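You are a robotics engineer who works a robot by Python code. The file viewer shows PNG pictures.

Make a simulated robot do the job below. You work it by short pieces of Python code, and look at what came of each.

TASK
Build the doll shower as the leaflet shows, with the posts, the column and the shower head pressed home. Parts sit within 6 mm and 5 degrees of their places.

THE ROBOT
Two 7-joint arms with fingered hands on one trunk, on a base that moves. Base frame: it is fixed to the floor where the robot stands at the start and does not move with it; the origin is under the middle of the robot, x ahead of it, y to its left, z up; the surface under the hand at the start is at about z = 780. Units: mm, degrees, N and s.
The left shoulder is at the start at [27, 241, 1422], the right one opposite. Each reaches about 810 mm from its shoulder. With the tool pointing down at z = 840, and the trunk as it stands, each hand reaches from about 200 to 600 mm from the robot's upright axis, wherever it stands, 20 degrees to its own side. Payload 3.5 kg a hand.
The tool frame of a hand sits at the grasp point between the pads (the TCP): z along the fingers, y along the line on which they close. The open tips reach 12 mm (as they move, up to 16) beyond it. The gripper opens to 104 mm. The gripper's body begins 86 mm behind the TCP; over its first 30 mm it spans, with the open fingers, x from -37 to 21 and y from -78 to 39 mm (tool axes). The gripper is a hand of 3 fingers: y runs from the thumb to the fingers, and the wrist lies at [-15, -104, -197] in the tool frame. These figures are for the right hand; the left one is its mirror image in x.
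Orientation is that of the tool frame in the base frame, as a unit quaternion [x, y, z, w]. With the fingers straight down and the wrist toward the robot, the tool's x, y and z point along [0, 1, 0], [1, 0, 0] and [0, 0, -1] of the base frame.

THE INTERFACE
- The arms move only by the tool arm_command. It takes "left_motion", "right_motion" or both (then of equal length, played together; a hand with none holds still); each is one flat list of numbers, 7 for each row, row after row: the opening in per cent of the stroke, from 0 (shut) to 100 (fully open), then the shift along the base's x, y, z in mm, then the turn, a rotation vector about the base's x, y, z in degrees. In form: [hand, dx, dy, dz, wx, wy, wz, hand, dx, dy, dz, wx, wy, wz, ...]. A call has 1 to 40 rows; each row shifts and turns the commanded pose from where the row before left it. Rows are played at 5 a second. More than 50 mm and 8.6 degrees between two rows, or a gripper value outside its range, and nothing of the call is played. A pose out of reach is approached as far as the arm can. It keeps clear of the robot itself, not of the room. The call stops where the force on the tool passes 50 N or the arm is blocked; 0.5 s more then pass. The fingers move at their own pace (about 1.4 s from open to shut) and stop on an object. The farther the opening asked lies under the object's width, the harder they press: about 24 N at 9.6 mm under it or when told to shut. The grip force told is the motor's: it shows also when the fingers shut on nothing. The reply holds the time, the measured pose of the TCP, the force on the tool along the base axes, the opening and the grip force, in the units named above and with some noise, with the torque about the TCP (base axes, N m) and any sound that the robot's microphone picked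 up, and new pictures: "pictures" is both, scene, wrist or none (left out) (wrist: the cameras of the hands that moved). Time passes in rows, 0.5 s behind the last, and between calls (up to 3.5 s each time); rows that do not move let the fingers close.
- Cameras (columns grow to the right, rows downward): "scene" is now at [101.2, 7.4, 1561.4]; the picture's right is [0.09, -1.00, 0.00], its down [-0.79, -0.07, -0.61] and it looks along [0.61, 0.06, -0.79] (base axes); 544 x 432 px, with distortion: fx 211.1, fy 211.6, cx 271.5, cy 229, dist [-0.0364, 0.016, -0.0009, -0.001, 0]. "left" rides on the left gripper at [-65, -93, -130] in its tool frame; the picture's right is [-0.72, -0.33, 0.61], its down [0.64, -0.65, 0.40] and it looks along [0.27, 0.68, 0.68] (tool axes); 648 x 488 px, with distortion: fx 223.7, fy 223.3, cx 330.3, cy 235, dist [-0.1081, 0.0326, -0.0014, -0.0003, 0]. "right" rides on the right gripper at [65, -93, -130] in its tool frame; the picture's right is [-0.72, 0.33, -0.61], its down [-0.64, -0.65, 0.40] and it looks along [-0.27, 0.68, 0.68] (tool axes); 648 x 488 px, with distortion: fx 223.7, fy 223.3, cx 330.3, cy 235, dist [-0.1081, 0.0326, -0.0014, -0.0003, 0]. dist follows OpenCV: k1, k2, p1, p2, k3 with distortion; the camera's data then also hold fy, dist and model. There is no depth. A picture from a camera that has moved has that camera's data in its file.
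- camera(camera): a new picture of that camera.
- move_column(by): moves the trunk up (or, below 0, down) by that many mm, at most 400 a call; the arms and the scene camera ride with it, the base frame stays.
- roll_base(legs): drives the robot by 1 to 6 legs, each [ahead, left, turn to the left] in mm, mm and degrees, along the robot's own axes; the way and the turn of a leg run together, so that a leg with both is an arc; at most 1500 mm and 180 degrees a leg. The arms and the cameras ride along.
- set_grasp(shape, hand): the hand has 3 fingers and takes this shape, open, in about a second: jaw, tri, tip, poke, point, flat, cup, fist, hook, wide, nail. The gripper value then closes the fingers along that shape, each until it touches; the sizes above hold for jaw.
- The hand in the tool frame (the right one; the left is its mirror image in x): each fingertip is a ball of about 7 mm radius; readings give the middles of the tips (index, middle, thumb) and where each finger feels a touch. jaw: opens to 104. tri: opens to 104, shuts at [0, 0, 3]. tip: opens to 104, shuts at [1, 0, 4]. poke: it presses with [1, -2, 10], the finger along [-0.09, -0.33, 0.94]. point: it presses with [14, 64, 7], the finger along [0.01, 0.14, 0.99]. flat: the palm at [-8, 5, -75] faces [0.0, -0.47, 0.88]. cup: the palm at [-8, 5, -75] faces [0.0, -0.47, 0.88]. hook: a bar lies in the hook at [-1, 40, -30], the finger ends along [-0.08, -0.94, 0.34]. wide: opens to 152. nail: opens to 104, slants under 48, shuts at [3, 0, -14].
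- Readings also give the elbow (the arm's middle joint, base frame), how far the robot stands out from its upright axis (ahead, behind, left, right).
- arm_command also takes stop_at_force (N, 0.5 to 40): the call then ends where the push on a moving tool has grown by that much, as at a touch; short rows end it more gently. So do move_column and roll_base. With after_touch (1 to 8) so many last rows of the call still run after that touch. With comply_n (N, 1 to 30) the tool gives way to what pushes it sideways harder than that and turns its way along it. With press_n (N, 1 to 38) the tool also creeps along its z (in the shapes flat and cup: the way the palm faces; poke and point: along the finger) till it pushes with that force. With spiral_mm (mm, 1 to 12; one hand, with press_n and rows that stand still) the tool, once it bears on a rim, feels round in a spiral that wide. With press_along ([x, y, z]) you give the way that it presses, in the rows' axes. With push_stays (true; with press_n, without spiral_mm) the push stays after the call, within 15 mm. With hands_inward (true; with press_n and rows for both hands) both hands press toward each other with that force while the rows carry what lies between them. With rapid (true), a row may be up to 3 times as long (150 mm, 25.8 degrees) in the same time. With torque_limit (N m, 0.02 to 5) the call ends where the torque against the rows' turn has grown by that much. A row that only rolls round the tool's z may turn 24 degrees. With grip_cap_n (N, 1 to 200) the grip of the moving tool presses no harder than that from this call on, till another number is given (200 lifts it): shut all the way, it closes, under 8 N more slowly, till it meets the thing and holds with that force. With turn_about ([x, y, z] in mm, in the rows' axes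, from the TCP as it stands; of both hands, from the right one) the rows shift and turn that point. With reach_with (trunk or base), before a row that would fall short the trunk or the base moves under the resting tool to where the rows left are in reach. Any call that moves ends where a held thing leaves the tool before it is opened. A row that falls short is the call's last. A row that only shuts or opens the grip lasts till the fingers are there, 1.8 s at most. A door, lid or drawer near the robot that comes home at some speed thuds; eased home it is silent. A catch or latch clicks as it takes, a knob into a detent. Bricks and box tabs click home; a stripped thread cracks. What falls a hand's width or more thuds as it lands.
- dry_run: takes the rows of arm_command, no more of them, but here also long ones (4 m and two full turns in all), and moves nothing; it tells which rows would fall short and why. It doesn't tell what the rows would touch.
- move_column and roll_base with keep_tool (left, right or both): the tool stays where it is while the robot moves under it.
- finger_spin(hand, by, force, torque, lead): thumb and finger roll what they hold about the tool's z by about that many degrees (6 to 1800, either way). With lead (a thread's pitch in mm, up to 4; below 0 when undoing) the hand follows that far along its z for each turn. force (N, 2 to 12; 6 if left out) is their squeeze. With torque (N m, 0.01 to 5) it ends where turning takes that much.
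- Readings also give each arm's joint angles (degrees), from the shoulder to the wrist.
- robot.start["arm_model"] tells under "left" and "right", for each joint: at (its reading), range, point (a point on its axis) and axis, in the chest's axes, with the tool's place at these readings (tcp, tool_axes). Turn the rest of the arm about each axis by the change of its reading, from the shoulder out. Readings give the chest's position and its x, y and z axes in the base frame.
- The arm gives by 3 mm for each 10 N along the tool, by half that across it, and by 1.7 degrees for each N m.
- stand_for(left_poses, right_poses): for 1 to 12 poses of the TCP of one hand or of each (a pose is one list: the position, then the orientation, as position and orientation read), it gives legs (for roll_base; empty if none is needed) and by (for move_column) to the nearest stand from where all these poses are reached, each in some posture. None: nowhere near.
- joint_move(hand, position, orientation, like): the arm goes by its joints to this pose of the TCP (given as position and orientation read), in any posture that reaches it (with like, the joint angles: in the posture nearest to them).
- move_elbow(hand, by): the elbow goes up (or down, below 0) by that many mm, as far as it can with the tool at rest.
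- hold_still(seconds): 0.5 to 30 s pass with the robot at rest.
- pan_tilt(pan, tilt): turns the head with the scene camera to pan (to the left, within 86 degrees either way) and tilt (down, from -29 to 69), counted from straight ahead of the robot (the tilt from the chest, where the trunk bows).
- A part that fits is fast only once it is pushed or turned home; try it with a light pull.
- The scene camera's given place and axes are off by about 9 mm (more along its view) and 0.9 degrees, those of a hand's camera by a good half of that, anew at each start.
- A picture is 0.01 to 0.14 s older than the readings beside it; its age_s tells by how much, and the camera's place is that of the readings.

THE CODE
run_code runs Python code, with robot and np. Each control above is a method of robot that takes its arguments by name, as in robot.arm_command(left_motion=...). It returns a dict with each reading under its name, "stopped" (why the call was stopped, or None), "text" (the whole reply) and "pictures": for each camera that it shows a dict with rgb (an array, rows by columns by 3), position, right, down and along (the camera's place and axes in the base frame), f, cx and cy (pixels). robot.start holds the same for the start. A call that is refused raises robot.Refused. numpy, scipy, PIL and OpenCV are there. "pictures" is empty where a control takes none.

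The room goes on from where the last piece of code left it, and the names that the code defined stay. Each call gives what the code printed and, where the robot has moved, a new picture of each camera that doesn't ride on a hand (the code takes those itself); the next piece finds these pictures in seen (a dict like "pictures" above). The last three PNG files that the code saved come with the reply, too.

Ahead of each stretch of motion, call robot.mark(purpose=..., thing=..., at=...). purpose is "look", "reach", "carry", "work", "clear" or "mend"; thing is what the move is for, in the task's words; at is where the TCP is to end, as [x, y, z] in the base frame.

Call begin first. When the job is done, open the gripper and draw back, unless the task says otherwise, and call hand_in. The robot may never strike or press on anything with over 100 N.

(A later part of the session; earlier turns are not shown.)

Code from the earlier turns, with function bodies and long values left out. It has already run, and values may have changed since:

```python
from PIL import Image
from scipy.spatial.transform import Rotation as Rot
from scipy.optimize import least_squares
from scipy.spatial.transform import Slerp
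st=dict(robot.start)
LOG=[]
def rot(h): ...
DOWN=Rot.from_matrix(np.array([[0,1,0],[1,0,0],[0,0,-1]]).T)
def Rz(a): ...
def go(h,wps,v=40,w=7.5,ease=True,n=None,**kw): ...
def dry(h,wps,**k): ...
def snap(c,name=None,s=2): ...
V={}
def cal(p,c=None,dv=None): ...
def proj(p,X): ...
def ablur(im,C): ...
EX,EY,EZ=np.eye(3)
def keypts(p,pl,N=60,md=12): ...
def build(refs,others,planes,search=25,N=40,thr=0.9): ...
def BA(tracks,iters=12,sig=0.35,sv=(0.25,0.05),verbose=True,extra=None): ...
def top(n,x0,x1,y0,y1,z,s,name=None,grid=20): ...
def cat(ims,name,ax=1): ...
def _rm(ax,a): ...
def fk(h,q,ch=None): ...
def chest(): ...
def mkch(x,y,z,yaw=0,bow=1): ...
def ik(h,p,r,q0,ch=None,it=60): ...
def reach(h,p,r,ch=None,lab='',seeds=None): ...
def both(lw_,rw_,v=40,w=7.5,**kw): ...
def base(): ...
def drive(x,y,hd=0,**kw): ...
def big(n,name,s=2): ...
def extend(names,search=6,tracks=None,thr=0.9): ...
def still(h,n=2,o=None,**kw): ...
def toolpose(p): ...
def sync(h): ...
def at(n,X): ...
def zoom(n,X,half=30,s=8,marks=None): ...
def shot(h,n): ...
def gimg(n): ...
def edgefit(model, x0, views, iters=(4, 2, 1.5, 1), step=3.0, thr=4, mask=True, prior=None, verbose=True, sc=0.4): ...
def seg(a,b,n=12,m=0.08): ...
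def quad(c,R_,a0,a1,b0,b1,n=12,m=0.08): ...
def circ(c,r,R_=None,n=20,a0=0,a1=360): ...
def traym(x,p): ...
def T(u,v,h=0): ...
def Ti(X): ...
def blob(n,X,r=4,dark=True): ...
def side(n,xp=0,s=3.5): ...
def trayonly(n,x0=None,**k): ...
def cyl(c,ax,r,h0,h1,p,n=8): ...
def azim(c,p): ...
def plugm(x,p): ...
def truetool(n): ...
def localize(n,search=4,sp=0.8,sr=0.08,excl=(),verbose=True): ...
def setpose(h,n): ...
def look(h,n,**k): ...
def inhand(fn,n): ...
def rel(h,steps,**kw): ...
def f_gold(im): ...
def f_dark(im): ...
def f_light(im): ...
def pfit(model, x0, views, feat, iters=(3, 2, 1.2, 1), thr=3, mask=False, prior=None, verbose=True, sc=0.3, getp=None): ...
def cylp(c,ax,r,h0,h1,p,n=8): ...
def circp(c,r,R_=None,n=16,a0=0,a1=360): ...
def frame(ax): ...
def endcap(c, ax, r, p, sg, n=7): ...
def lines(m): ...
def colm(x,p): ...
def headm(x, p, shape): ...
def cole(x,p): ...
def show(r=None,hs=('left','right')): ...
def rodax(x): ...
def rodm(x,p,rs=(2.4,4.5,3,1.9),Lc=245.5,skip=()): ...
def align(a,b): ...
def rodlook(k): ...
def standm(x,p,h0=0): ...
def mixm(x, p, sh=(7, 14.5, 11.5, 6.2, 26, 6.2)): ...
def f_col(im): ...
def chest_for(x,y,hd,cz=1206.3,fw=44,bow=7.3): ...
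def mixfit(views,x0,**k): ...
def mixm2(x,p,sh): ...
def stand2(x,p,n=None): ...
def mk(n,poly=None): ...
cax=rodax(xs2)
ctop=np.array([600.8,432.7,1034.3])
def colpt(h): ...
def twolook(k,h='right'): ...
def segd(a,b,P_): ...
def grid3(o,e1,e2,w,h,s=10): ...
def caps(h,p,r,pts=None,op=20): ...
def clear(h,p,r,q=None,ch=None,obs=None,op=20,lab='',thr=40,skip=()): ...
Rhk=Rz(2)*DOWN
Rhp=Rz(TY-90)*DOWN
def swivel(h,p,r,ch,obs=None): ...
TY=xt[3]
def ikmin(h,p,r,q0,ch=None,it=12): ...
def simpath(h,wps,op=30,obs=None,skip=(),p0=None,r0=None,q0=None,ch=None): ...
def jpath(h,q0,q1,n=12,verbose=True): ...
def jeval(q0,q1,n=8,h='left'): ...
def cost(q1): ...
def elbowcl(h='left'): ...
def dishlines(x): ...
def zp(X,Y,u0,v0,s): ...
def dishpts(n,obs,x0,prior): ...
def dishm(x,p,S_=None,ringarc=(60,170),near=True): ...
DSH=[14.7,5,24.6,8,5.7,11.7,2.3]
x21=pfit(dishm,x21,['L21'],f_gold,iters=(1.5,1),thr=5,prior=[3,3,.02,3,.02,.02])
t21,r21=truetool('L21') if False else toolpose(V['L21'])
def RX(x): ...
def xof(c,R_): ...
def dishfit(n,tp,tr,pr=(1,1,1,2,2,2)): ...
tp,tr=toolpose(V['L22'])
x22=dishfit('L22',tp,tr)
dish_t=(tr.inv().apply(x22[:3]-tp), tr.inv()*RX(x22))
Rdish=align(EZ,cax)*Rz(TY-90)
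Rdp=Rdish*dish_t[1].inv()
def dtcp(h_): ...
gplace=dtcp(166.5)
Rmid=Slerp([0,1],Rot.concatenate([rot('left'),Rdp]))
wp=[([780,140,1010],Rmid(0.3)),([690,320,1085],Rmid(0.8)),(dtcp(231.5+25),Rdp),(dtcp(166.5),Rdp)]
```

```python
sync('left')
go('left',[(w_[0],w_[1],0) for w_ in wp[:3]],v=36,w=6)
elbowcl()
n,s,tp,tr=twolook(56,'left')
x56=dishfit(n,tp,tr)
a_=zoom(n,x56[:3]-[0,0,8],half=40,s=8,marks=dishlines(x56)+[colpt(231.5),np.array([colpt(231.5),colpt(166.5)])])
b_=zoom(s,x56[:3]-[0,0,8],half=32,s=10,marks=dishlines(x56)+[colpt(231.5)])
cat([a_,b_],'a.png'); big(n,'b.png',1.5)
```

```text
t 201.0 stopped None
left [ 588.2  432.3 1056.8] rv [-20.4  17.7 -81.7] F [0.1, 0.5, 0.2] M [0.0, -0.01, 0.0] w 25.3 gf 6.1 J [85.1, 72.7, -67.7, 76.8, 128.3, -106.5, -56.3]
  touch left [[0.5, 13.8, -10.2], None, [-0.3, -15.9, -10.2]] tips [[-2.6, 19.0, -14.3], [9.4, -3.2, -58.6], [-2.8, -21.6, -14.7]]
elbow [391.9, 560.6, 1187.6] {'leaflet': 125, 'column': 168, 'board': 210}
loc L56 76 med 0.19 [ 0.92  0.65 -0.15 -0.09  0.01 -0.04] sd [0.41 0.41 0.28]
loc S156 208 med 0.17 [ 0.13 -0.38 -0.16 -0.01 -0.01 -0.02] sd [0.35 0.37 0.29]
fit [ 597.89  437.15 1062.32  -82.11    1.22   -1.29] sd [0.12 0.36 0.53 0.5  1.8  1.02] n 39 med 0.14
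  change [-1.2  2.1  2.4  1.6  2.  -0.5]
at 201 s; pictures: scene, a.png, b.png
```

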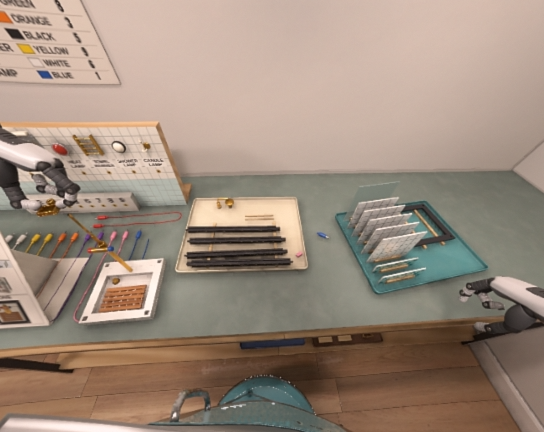

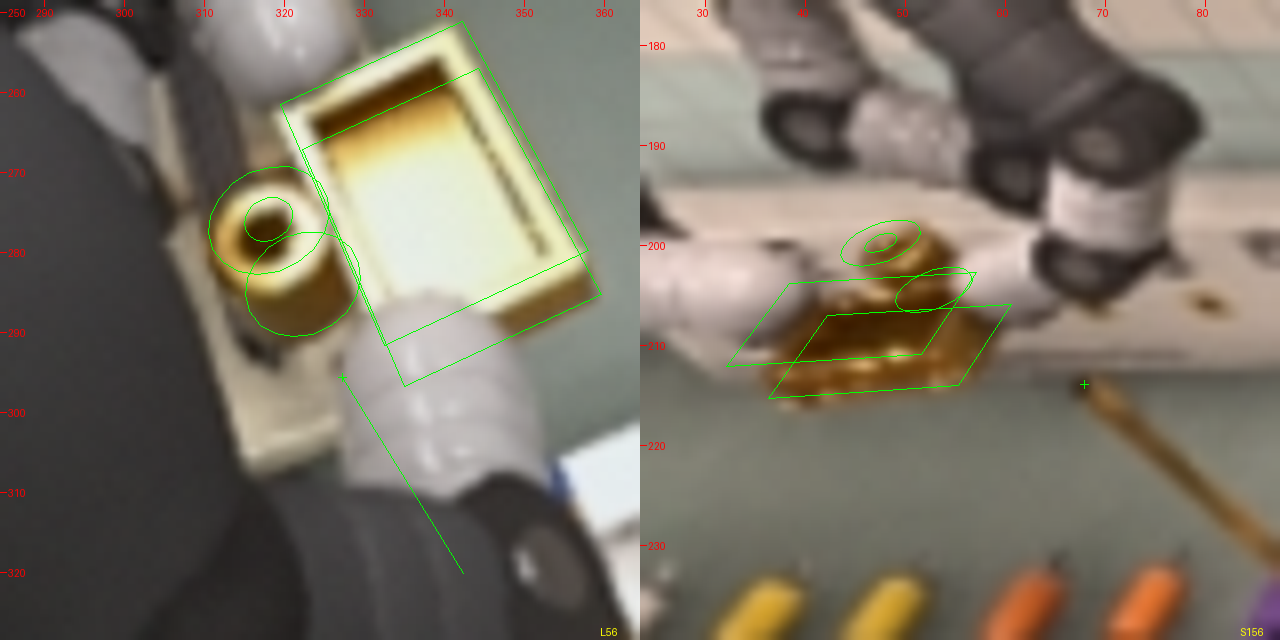

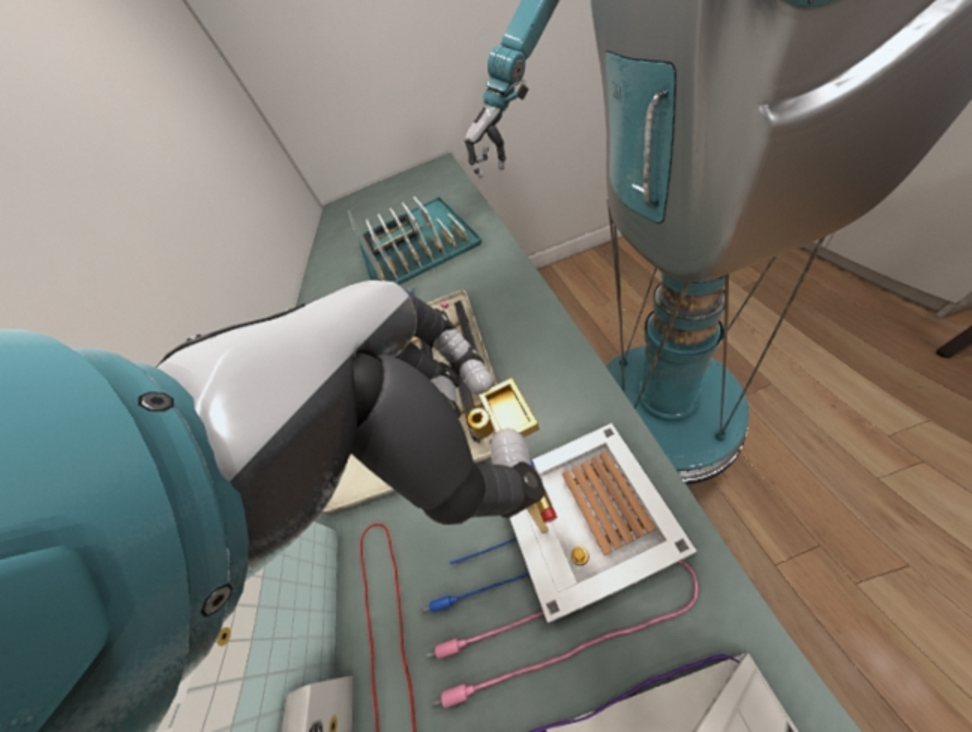

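```python
x0_=xof(tp+tr.apply(dish_t[0]),tr*dish_t[1]); print(x0_,colpt(231.5+25))
Image.fromarray(zoom('L56',[335,272],half=28,s=16,marks=dishlines(x0_))).save('a.png')
ims=[snap('scene')['rgb'].astype(float) for k in range(6)]
V['S156']['rgb']=np.clip(np.mean(ims+[V['S156']['rgb']],0),0,255).astype('u1')
Image.fromarray(zoom('S156',[55,210],half=24,s=18)).save('b.png')
Image.fromarray(zoom('S156',[55,210],half=24,s=18,marks=dishlines(x0_)+[colpt(231.5)])).save('c.png')
```

```text
[ 599.1  435.1 1059.9  -83.7   -0.8   -0.8] [ 600.6  433.1 1059.3]
at 201 s; pictures: a.png, b.png, c.png
```

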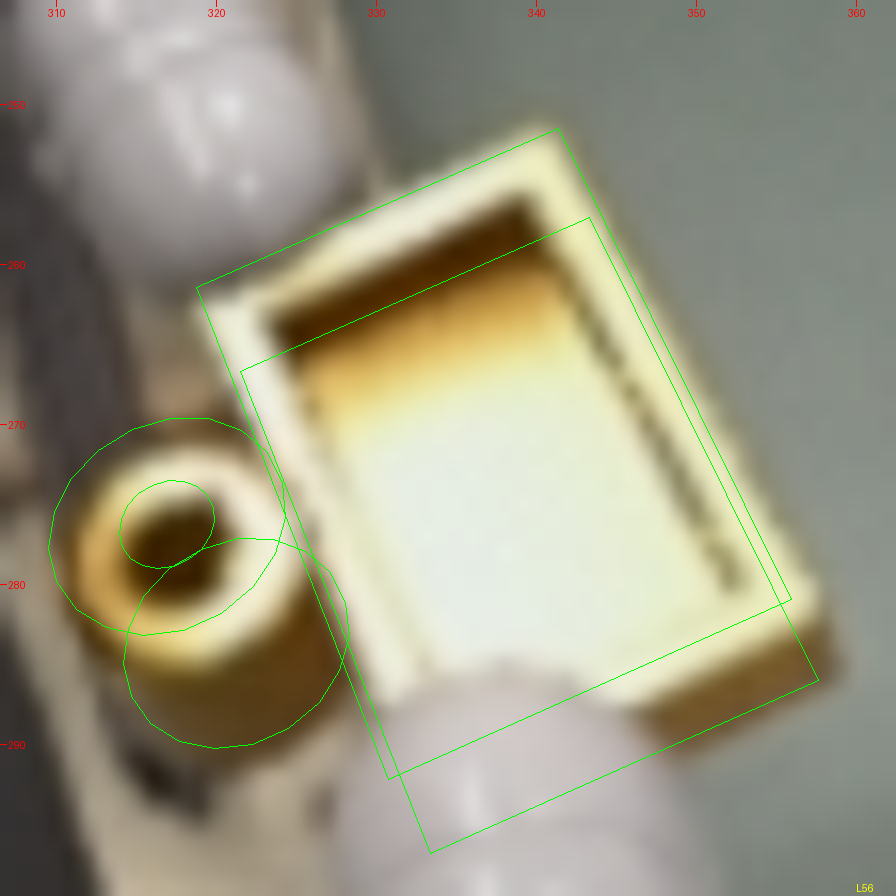

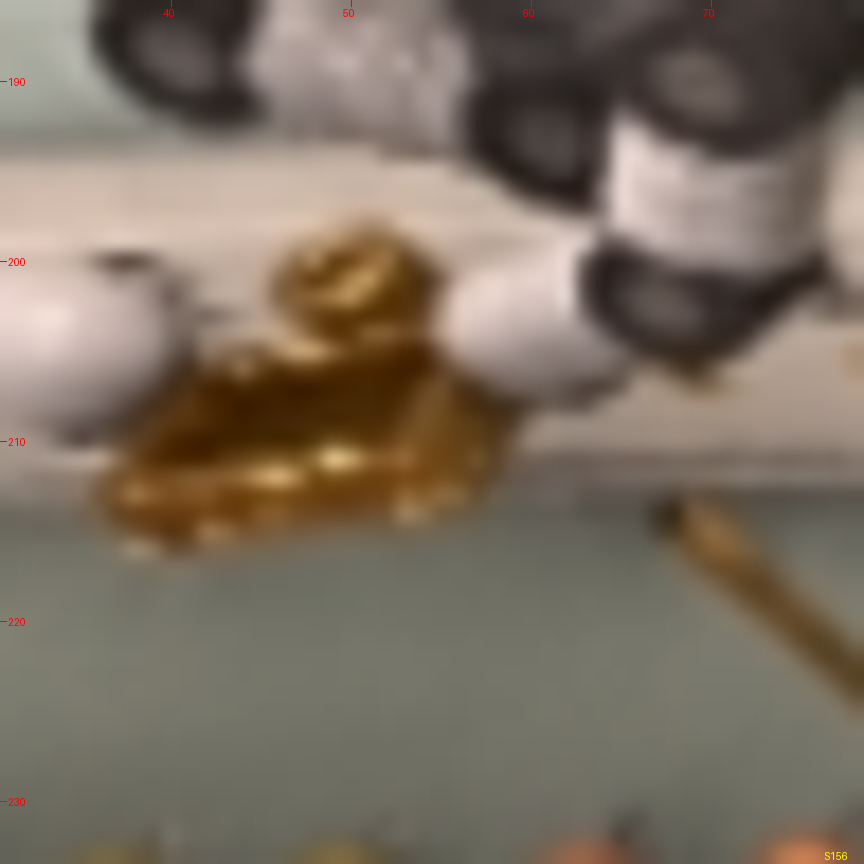

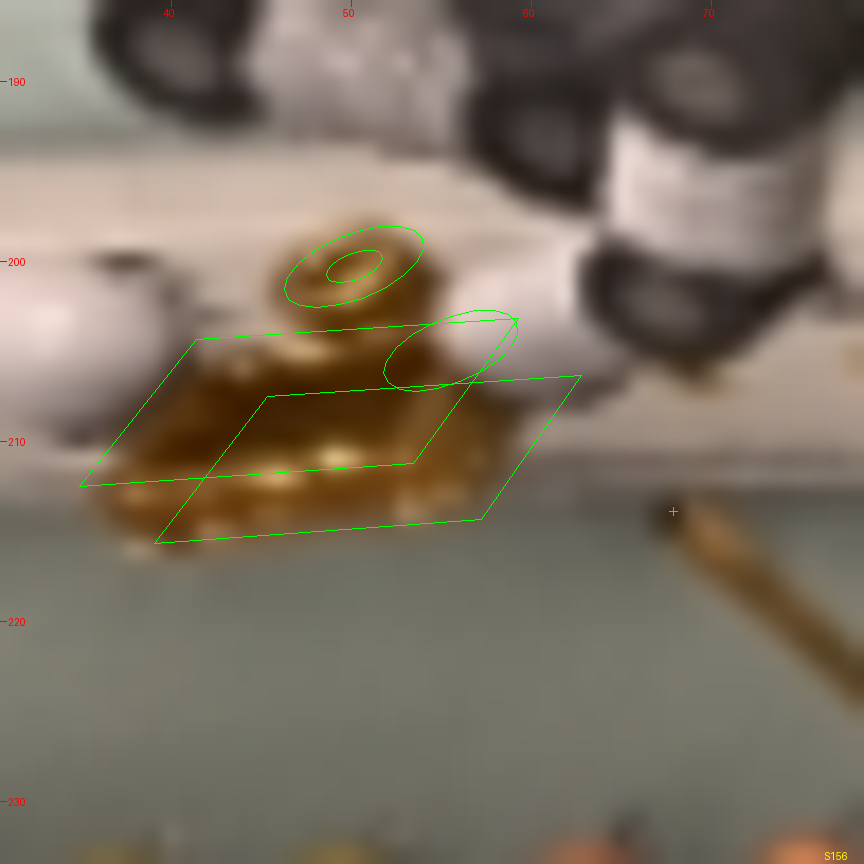

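```python
def ptsfit(obs,x0,prior,verbose=True):
    def res(x):
        R_=RX(x); r=[(proj(cal(n),np.array(x[:3])+R_.apply(a))[0]-uv)*w for n,a,uv,w in obs]
        return np.r_[np.concatenate(r),(np.array(x)-x0)/np.array(prior)*.3]
    s=least_squares(res,x0); sd=np.sqrt(np.diag(np.linalg.pinv(s.jac.T@s.jac)))*.3
    if verbose:
        with np.printoptions(precision=2,suppress=True): print(s.x,'sd',sd,'\n res',s.fun[:-6])
    return s.x
L_,W0,W1,H,ro,Hr,ri=DSH
ob=[('L56',(0,0,Hr),(317.9,278.0),1),('L56',(L_,-W0,H),(318.7,262.4),.7),('L56',(L_,-W1,H),(340.9,251.3),1),('L56',(-L_,-W1,H),(357.6,280.9),1),('L56',(-L_,-W1,0),(359.5,285.8),.7),
    ('S156',(0,0,Hr),(49.7,200.6),.7),('S156',(-L_,-W1,H),(35.2,212.7),.6),('S156',(-L_,-W1,0),(39.4,216.4),.6),('S156',(L_,-W1,0),(57.2,214.2),.6)]
x56=ptsfit(ob,x0_,[2,2,1,5,5,5]); print('pred',x0_)
a_=zoom('L56',[335,272],half=28,s=11,marks=dishlines(x56)); b_=zoom('S156',[55,210],half=22,s=14,marks=dishlines(x56)+[colpt(231.5)])
cat([a_,b_],'a.png')
# column in the scene picture
colf=lambda x,p:cylp([ctop[0]+x[0],ctop[1]+x[1],ctop[2]],cax,1.9,-55,-3,p,20)
xc_=pfit(colf,[0,0],['S156'],f_gold,iters=(2,1.2),thr=4,prior=[1,1])
```

```text
[ 598.52  435.8  1059.29  -81.12   -3.52    0.05] sd [0.15 0.25 0.35 0.46 0.88 0.91] 
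 res [ 0.15 -0.06  0.03  0.02  0.01  0.09 -0.13  0.05 -0.32 -0.2  -0.1   0.08 -0.18  0.34 -0.09  0.02 -0.03 -0.08]
pred [ 599.1  435.1 1059.9  -83.7   -0.8   -0.8]
fit [-0.16  0.13] sd [0.57 0.82] n 40 med 0.11
at 201 s; pictures: a.png
```

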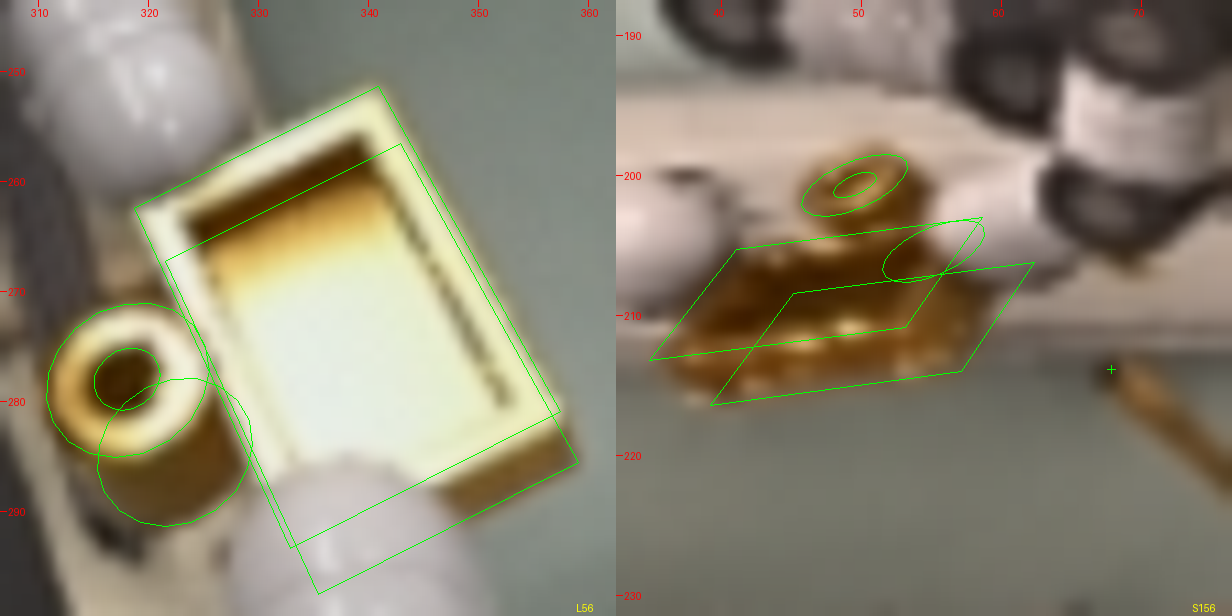

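```python
dish_t=(tr.inv().apply(x56[:3]-tp), tr.inv()*RX(x56)); print(dish_t[0])
Rdp=Rdish*dish_t[1].inv()
go('left',[(dtcp(231.5+6),Rdp,0)],v=12)
n,s,tp,tr=twolook(57,'left')
def savg(s,k=4):
    ims=[snap('scene')['rgb'].astype(float) for k in range(k)]
    V[s]['rgb']=np.clip(np.mean(ims+[V[s]['rgb']],0),0,255).astype('u1')
savg(s)
x0_=xof(tp+tr.apply(dish_t[0]),tr*dish_t[1]); print(x0_,colpt(231.5+6))
cm=[colpt(231.5),np.array([colpt(231.5),colpt(200)])]
Image.fromarray(zoom(n,[333,276],half=28,s=16,marks=dishlines(x0_)+cm)).save('a.png')
Image.fromarray(zoom(s,x0_[:3]-[5,0,0],half=22,s=18,marks=dishlines(x0_)+cm[:1])).save('b.png')
```

```text
[ 8.9 -0.2 -8.7]
t 202.1 stopped None
left [ 591.8  430.1 1037.1] rv [-18.   19.8 -83.8] F [-0.2, -0.2, 0.0] M [0.03, 0.01, 0.02] w 25.2 gf 6.0 J [83.8, 71.3, -68.4, 77.5, 125.3, -105.7, -58.3]
  touch left [[0.6, 13.3, -8.7], None, [0.4, -15.9, -7.6]] tips [[-2.6, 19.0, -14.3], [9.4, -3.2, -58.6], [-1.7, -21.2, -14.4]]
loc L57 74 med 0.22 [ 0.73 -0.16 -0.91 -0.1  -0.07 -0.06] sd [0.4  0.4  0.27]
loc S157 206 med 0.18 [ 0.15 -0.49 -0.11 -0.02 -0.   -0.02] sd [0.35 0.37 0.29]
[ 601.7  431.6 1040.2  -83.8   -1.2   -0.2] [ 600.7  432.8 1040.3]
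at 202 s; pictures: scene, a.png, b.png
```

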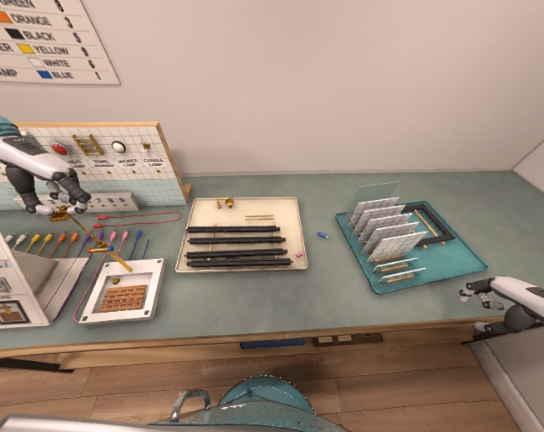

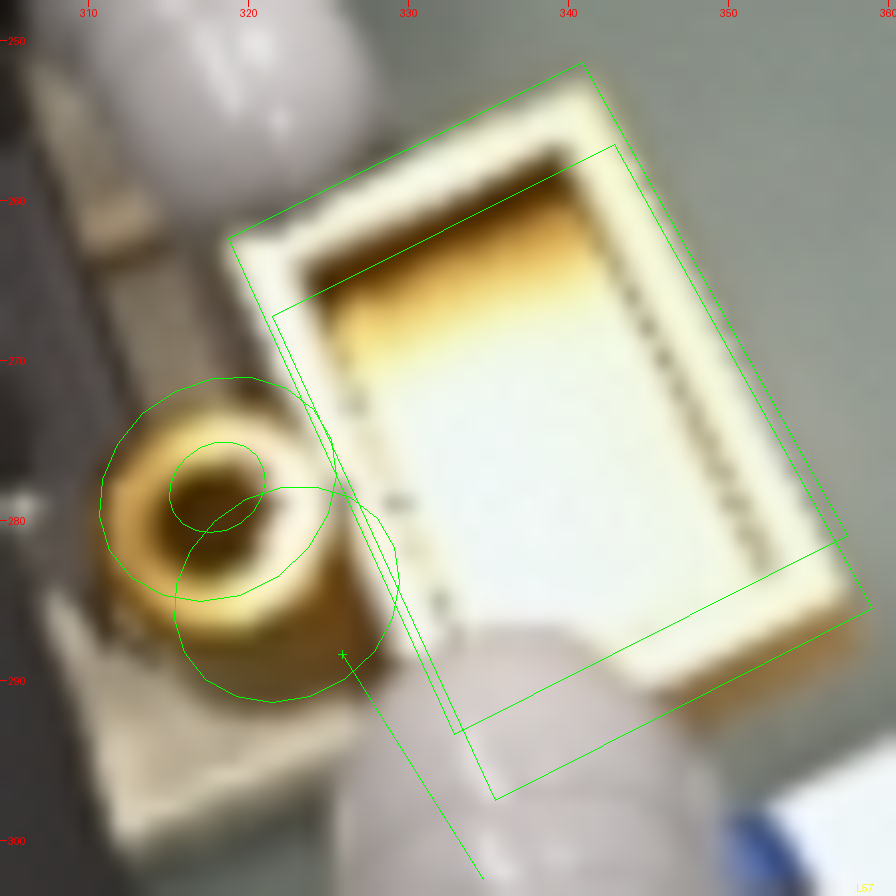

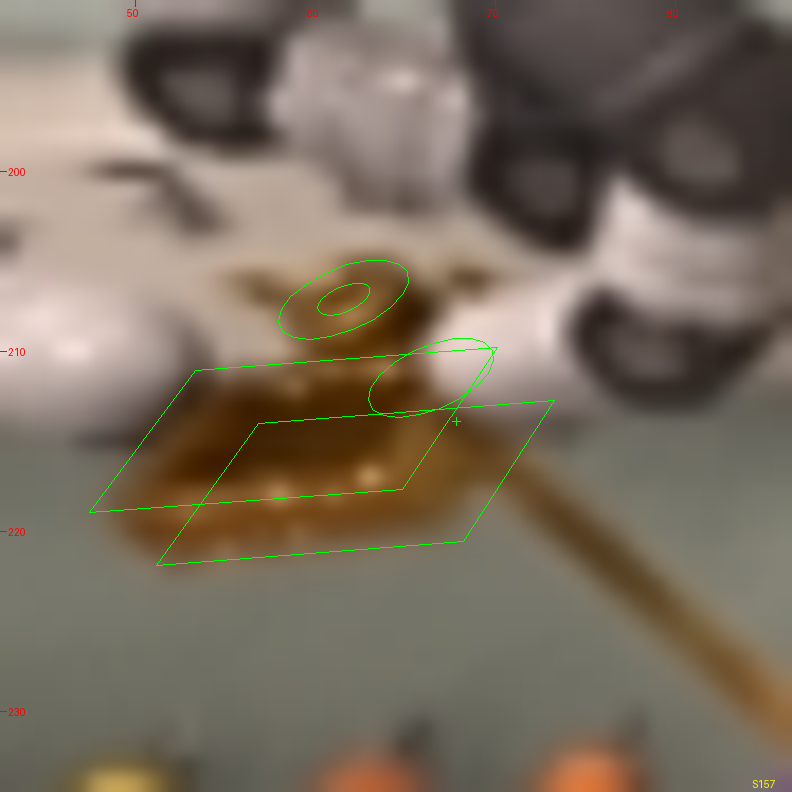

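```python
Image.fromarray(zoom('L57',[335,274],half=28,s=16)).save('a.png')
Image.fromarray(zoom('S157',[61,213],half=18,s=22)).save('b.png')
ob=[('L57',(0,0,Hr),(317.3,280.1),1),('L57',(L_,-W0,H),(318.7,262.5),.7),('L57',(L_,-W1,H),(341.2,252.2),1),('L57',(-L_,-W1,H),(357.3,284.2),1),('L57',(-L_,-W1,0),(358.9,288.6),.7),('L57',(0,0,0),(320.8,285.6),.5),
    ('S157',(0,0,Hr),(61.3,207.6),.5),('S157',(-L_,-W1,H),(48.2,219.2),.6),('S157',(-L_,-W1,0),(51.6,222.6),.6),('S157',(L_,-W1,0),(67.8,219.8),.6)]
x57=ptsfit(ob,x0_,[2,2,2,8,8,8]); print('pred',x0_)
a_=zoom('L57',[335,274],half=28,s=11,marks=dishlines(x57)); b_=zoom('S157',[61,213],half=22,s=14,marks=dishlines(x57)+[colpt(231.5)])
cat([a_,b_],'c.png')
```

```text
[ 602.53  431.75 1039.89  -85.52   -6.57   -0.75] sd [0.16 0.28 0.45 0.48 0.97 1.09] 
 res [ 0.46 -0.24 -0.19  0.31 -0.12  0.2  -0.09  0.22 -0.4  -0.42  0.4  -0.21  0.01 -0.3  -0.23 -0.    0.2  -0.34 -0.23  0.19]
pred [ 601.7  431.6 1040.2  -83.8   -1.2   -0.2]
at 202 s; pictures: a.png, b.png, c.png
```

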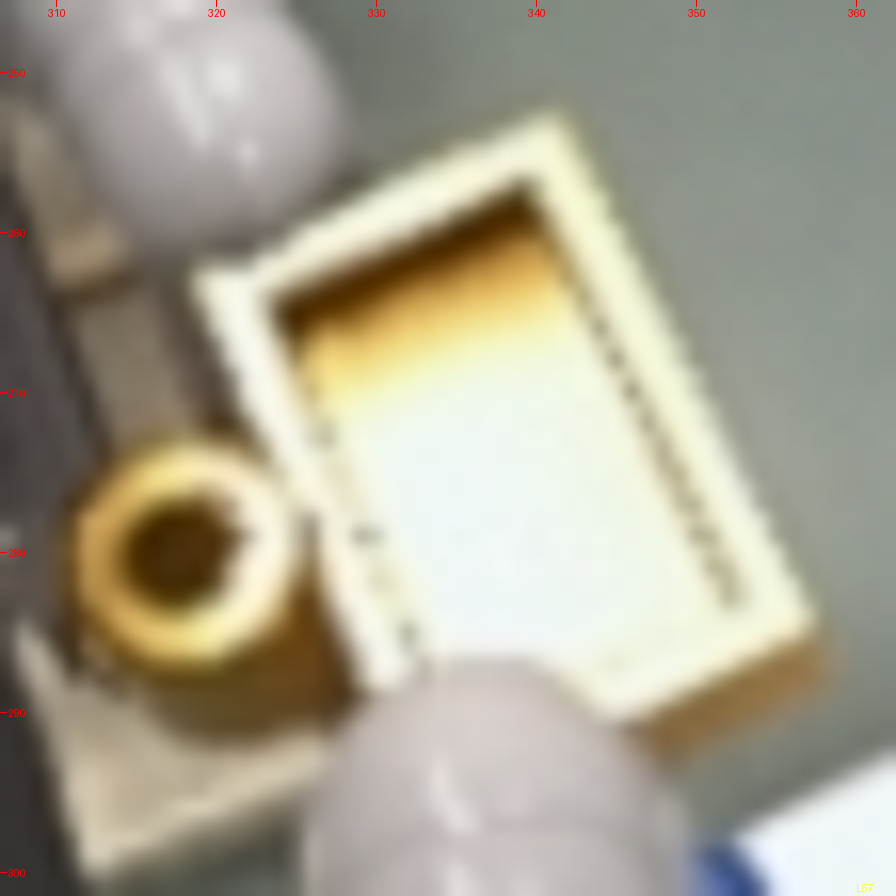

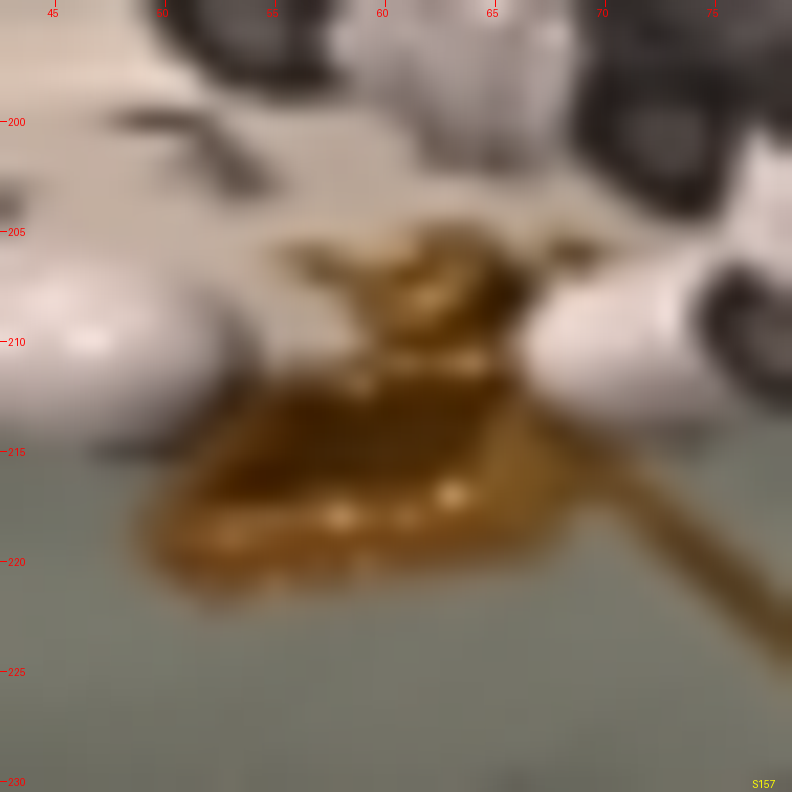

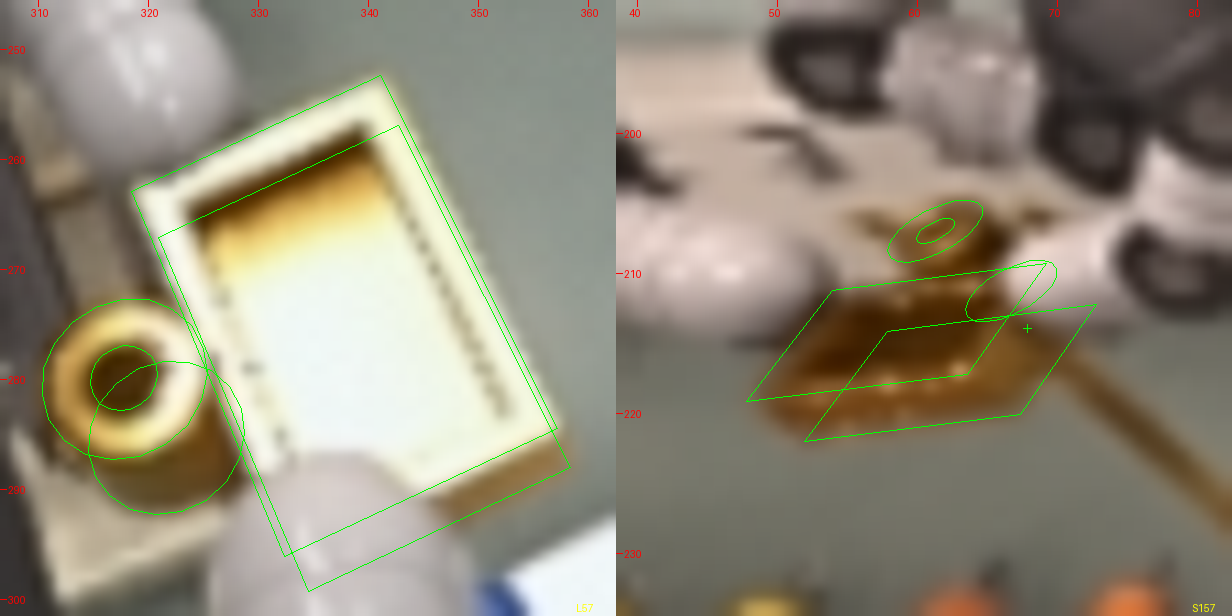

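```python
x57[0]+=0.3
dish_t=(tr.inv().apply(x57[:3]-tp), tr.inv()*RX(x57)); print(dish_t[0])
print('contacts on dish',[RX(x57).inv().apply(tp+tr.apply(t)-x57[:3]) for t in st['left_touch'] if t])
d=colpt(231.5+2.2)-x57[:3]; print(d)
rel('left',[d*.3,d*.4,d*.3])
n,s,tp,tr=twolook(58,'left'); savg(s)
x0_=xof(tp+tr.apply(dish_t[0]),tr*dish_t[1]); print(x0_,colpt(231.5+2.2))
Image.fromarray(zoom(n,[335,274],half=28,s=16,marks=dishlines(x0_)+cm)).save('a.png')
Image.fromarray(zoom(s,[63,215],half=18,s=22,marks=dishlines(x0_)+cm[:1])).save('b.png')
```

```text
[10.  -0.2 -8.9]
contacts on dish [array([13.9, -8.7,  1.6]), array([-15.1,  -9.3,   5.2])]
[-2.   1.  -3.4]
t 202.9 stopped None
left [ 588.8  432.9 1034.6] rv [-18.   19.8 -83.8] F [-0.2, -0.3, 0.0] M [0.01, 0.01, -0.01] w 25.1 gf 5.7 J [83.2, 71.9, -68.4, 78.0, 125.4, -105.3, -58.8]
  touch left [[1.4, 14.6, -10.4], None, [0.7, -16.2, -8.1]] tips [[-1.5, 19.3, -14.8], [9.4, -3.2, -58.6], [-3.1, -21.0, -14.3]]
loc L58 65 med 0.2 [ 0.74 -0.83  0.8   0.02  0.01 -0.06] sd [0.43 0.42 0.29]
loc S158 210 med 0.18 [ 0.17 -0.43 -0.07 -0.02 -0.01 -0.01] sd [0.35 0.37 0.29]
[ 600.   433.8 1037.1  -85.5   -6.6   -0.9] [ 600.8  432.7 1036.5]
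at 203 s; pictures: scene, a.png, b.png
```

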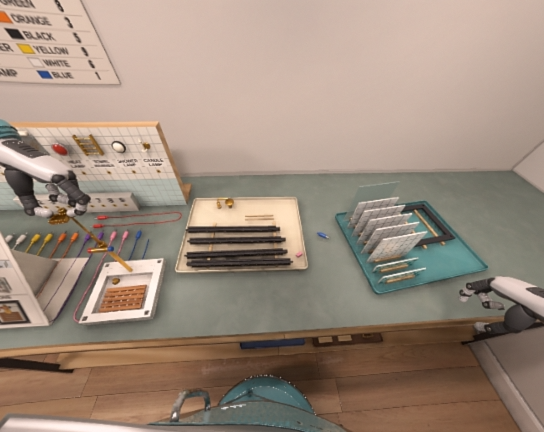

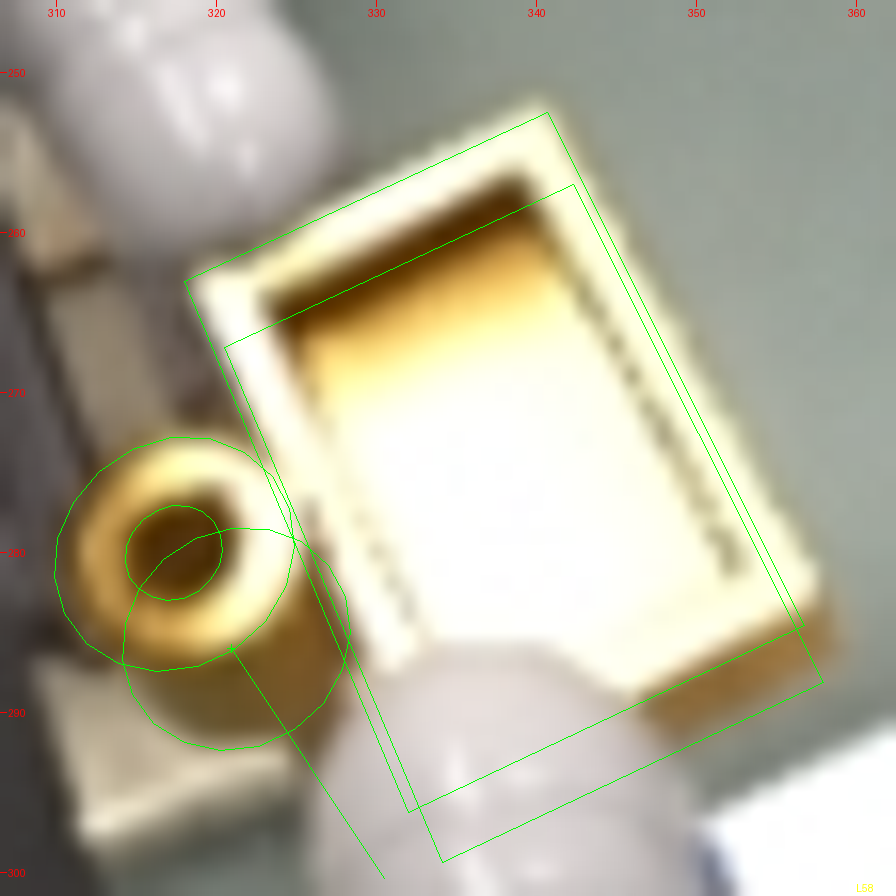

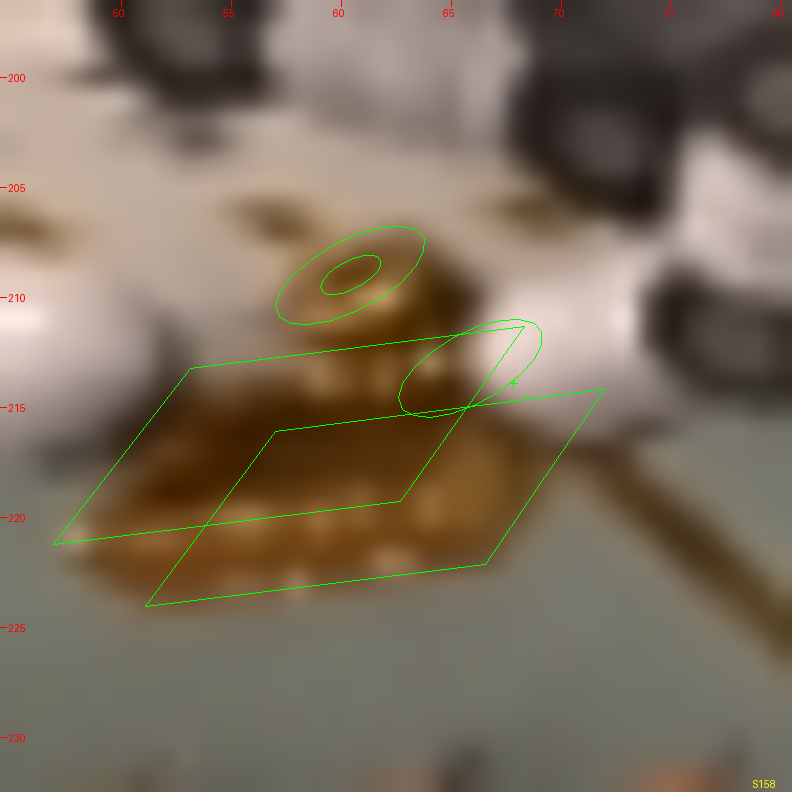

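```python
ob=[('L58',(0,0,Hr),(317.8,279.3),1),('L58',(L_,-W0,H),(318.5,262.3),.7),('L58',(L_,-W1,H),(340.4,251.9),1),('L58',(-L_,-W1,H),(357.5,282.0),1),('L58',(-L_,-W1,0),(359.5,286.4),.7),('L58',(0,0,0),(321.2,285.4),.5),
    ('S158',(0,0,Hr),(60.6,209.4),.5),('S158',(-L_,-W1,H),(47.0,221.0),.6),('S158',(-L_,-W1,0),(50.8,224.3),.6),('S158',(L_,-W1,0),(67.0,222.5),.6)]
x58=ptsfit(ob,x0_,[2,2,2,8,8,8]); print('pred',x0_,'goal',colpt(231.5+2.2))
xc_=pfit(colf,[0,0],['S158'],f_gold,iters=(2,1.2),thr=4,prior=[1,1])
for k in ('L56','L57','L58'):
    pass
print(toolpose(V['L58'])[0],tp)
print([ (e['clock'],e['left_position']) for e in LOG[-2:]])
a_=zoom('L58',[335,274],half=28,s=11,marks=dishlines(x58)); b_=zoom('S158',[63,215],half=22,s=14,marks=dishlines(x58)+[colpt(231.5)])
cat([a_,b_],'c.png')
Image.fromarray(zoom('L58',colpt(100),half=60,s=7,marks=[colpt(h_) for h_ in (0,60,121.5,166.5,231.5)])).save('b.png')
```

```text
[ 599.32  433.89 1037.21  -83.5    -3.8    -0.49] sd [0.15 0.28 0.44 0.48 0.93 1.04] 
 res [ 0.15 -0.18 -0.17  0.45  0.06 -0.14 -0.03  0.16 -0.47 -0.09  0.43 -0.16 -0.08 -0.1  -0.15  0.23 -0.06 -0.05  0.09 -0.08]
pred [ 600.   433.8 1037.1  -85.5   -6.6   -0.9] goal [ 600.8  432.7 1036.5]
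fit [-0.16  0.21] sd [0.57 0.82] n 39 med 0.14
[ 588.4  433.7 1033.4] [ 587.3  432.7 1033.1]
[(202.1, [591.8, 430.1, 1037.1]), (202.9, [588.8, 432.9, 1034.6])]
at 203 s; pictures: c.png, b.png
```

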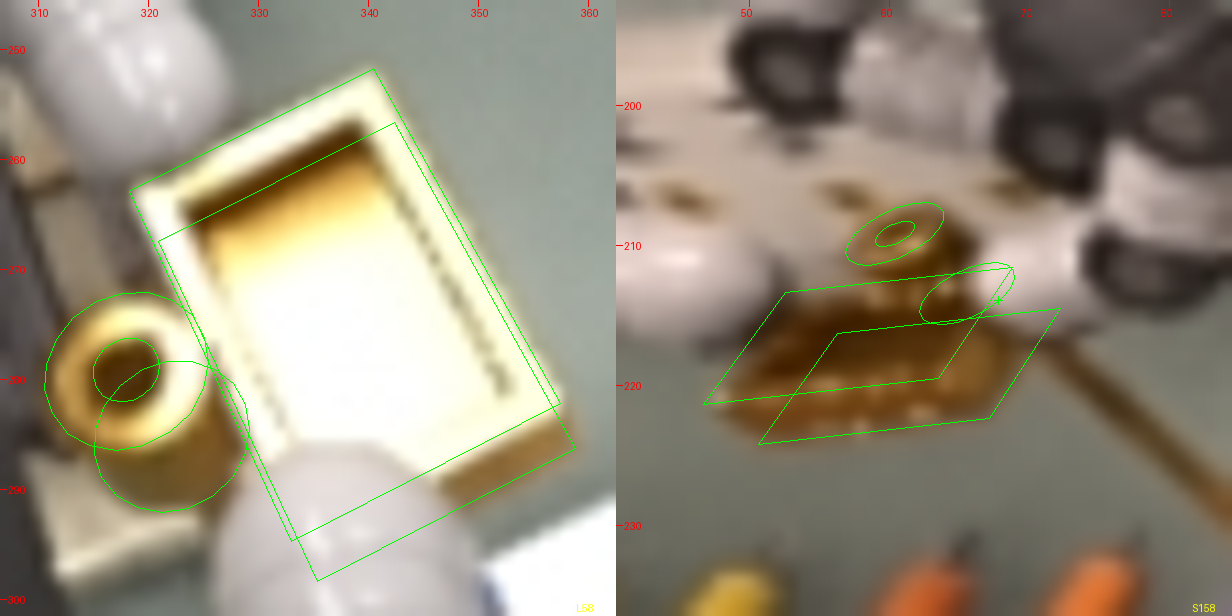

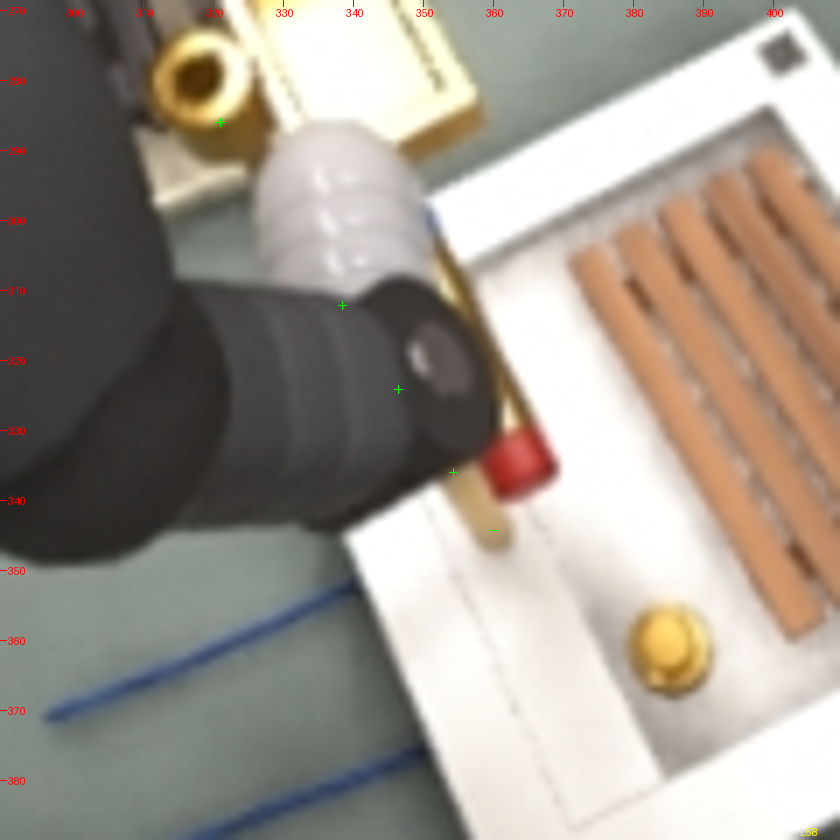

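```python
dish_t=(tr.inv().apply(x58[:3]-tp), tr.inv()*RX(x58))
rel('left',[[0.9,-0.65,-0.8],[0,0,-1.2],[0,0,-1.5],[0,0,-1.5],[0,0,-1.5]],stop_at_force=2.2)
n,s,tp,tr=twolook(59,'left'); savg(s)
x0_=xof(tp+tr.apply(dish_t[0]),tr*dish_t[1]); print(x0_,colpt(231.5))
xc_=pfit(colf,[0,0],[s],f_gold,iters=(2,1.2),thr=4,prior=[1,1])
Image.fromarray(zoom(n,[335,274],half=28,s=16,marks=dishlines(x0_)+cm)).save('a.png')
Image.fromarray(zoom(s,[67,219],half=20,s=20,marks=dishlines(x0_)+cm[:1])).save('b.png')
```

```text
t 204.3 stopped None
left [ 588.5  430.3 1027.3] rv [-18.   19.8 -83.8] F [0.3, 0.5, -0.4] M [0.0, 0.01, -0.03] w 25.1 gf 5.7 J [82.3, 71.8, -68.6, 78.1, 125.2, -104.5, -59.3]
  touch left [[0.7, 14.1, -10.7], None, [1.3, -16.2, -7.5]] tips [[-1.5, 19.3, -14.8], [9.4, -3.2, -58.6], [-3.1, -21.0, -14.3]]
loc L59 67 med 0.2 [ 0.36  0.15 -0.16 -0.05  0.07  0.05] sd [0.41 0.41 0.28]
loc S159 210 med 0.18 [ 0.19 -0.42  0.01 -0.02 -0.02 -0.01] sd [0.35 0.37 0.29]
[ 600.1  432.4 1030.1  -83.5   -3.8   -0.4] [ 600.8  432.7 1034.3]
fit [-0.16  0.16] sd [0.57 0.83] n 32 med 0.13
at 204 s; pictures: scene, a.png, b.png
```

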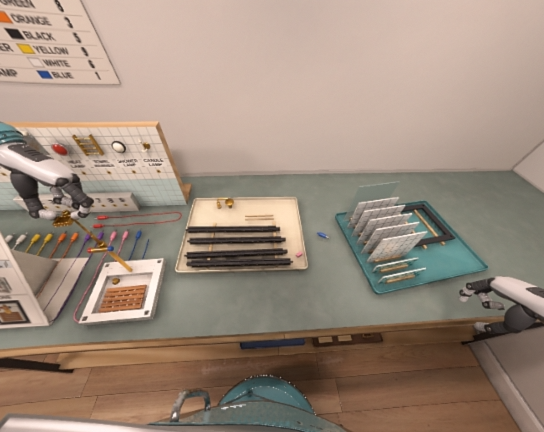

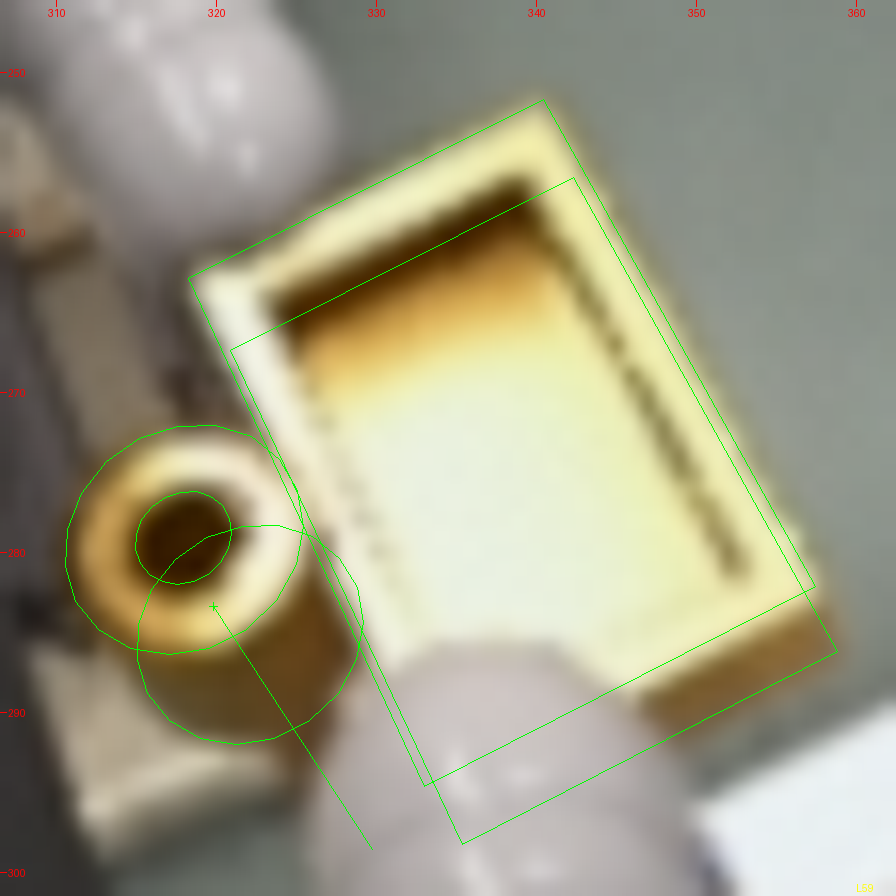

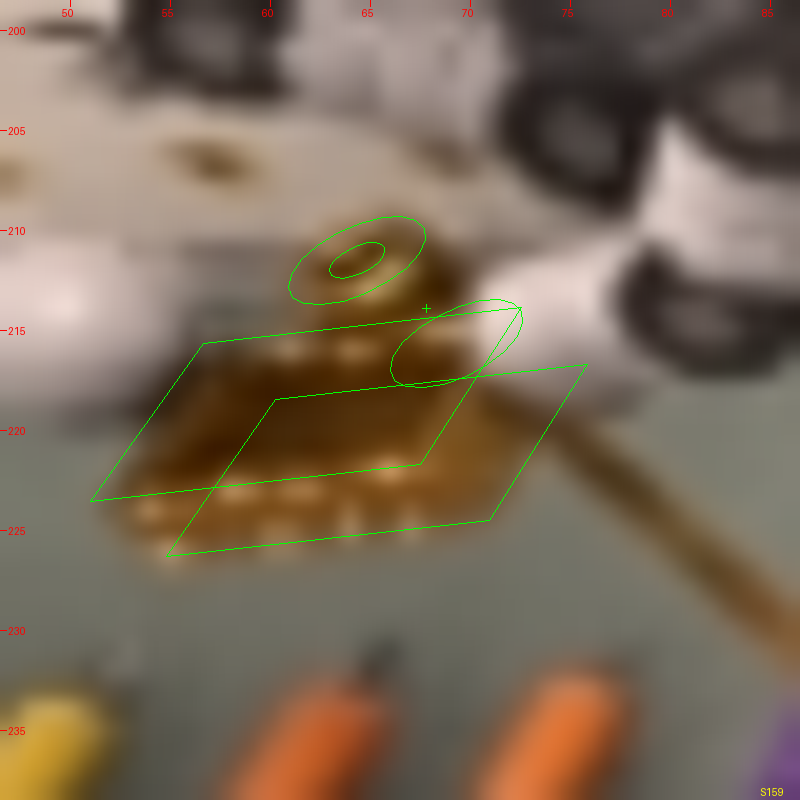

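```python
Rdp=Rdish*dish_t[1].inv()
print(np.degrees((Rdp*tr.inv()).as_rotvec()))
r=go('left',[(dtcp(222),Slerp([0,1],Rot.concatenate([tr,Rdp]))(0.8),0,3),(dtcp(176),Rdp,0,7)],stop_at_force=2.5,ease=False)
elbowcl()
n,s,tp,tr=twolook(60,'left'); savg(s)
x0_=xof(tp+tr.apply(dish_t[0]),tr*dish_t[1]); print(x0_,colpt(176))
cm=[colpt(231.5),colpt(166.5)]
Image.fromarray(zoom(n,[325,265],half=45,s=10,marks=dishlines(x0_)+cm)).save('a.png')
Image.fromarray(zoom(s,x0_[:3],half=32,s=13,marks=dishlines(x0_)+cm)).save('b.png')
```

```text
[ 2.8 -0.2 -0.3]
t 207.3 stopped None
left [591.1 430.2 976.2] rv [-15.2  21.6 -83.4] F [0.8, -0.5, 0.8] M [-0.01, 0.0, -0.01] w 25.1 gf 6.4 J [79.2, 71.2, -73.2, 78.8, 121.9, -97.9, -63.0]
  touch left [[1.0, 14.9, -9.5], None, [0.5, -15.9, -8.4]] tips [[-1.9, 19.3, -13.6], [9.4, -3.2, -58.6], [-1.8, -21.2, -15.1]]
elbow [398.1, 555.5, 1171.4] {'leaflet': 77, 'column': 113, 'board': 171}
loc L60 63 med 0.18 [ 0.62 -0.87 -0.02  0.01  0.08 -0.03] sd [0.37 0.39 0.22]
loc S160 210 med 0.17 [ 0.24 -0.42  0.12 -0.01 -0.02 -0.01] sd [0.35 0.36 0.29]
[602.4 431.8 978.2 -83.8  -0.8  -0.7] [601.3 431.8 978.8]
at 207 s; pictures: scene, a.png, b.png
```

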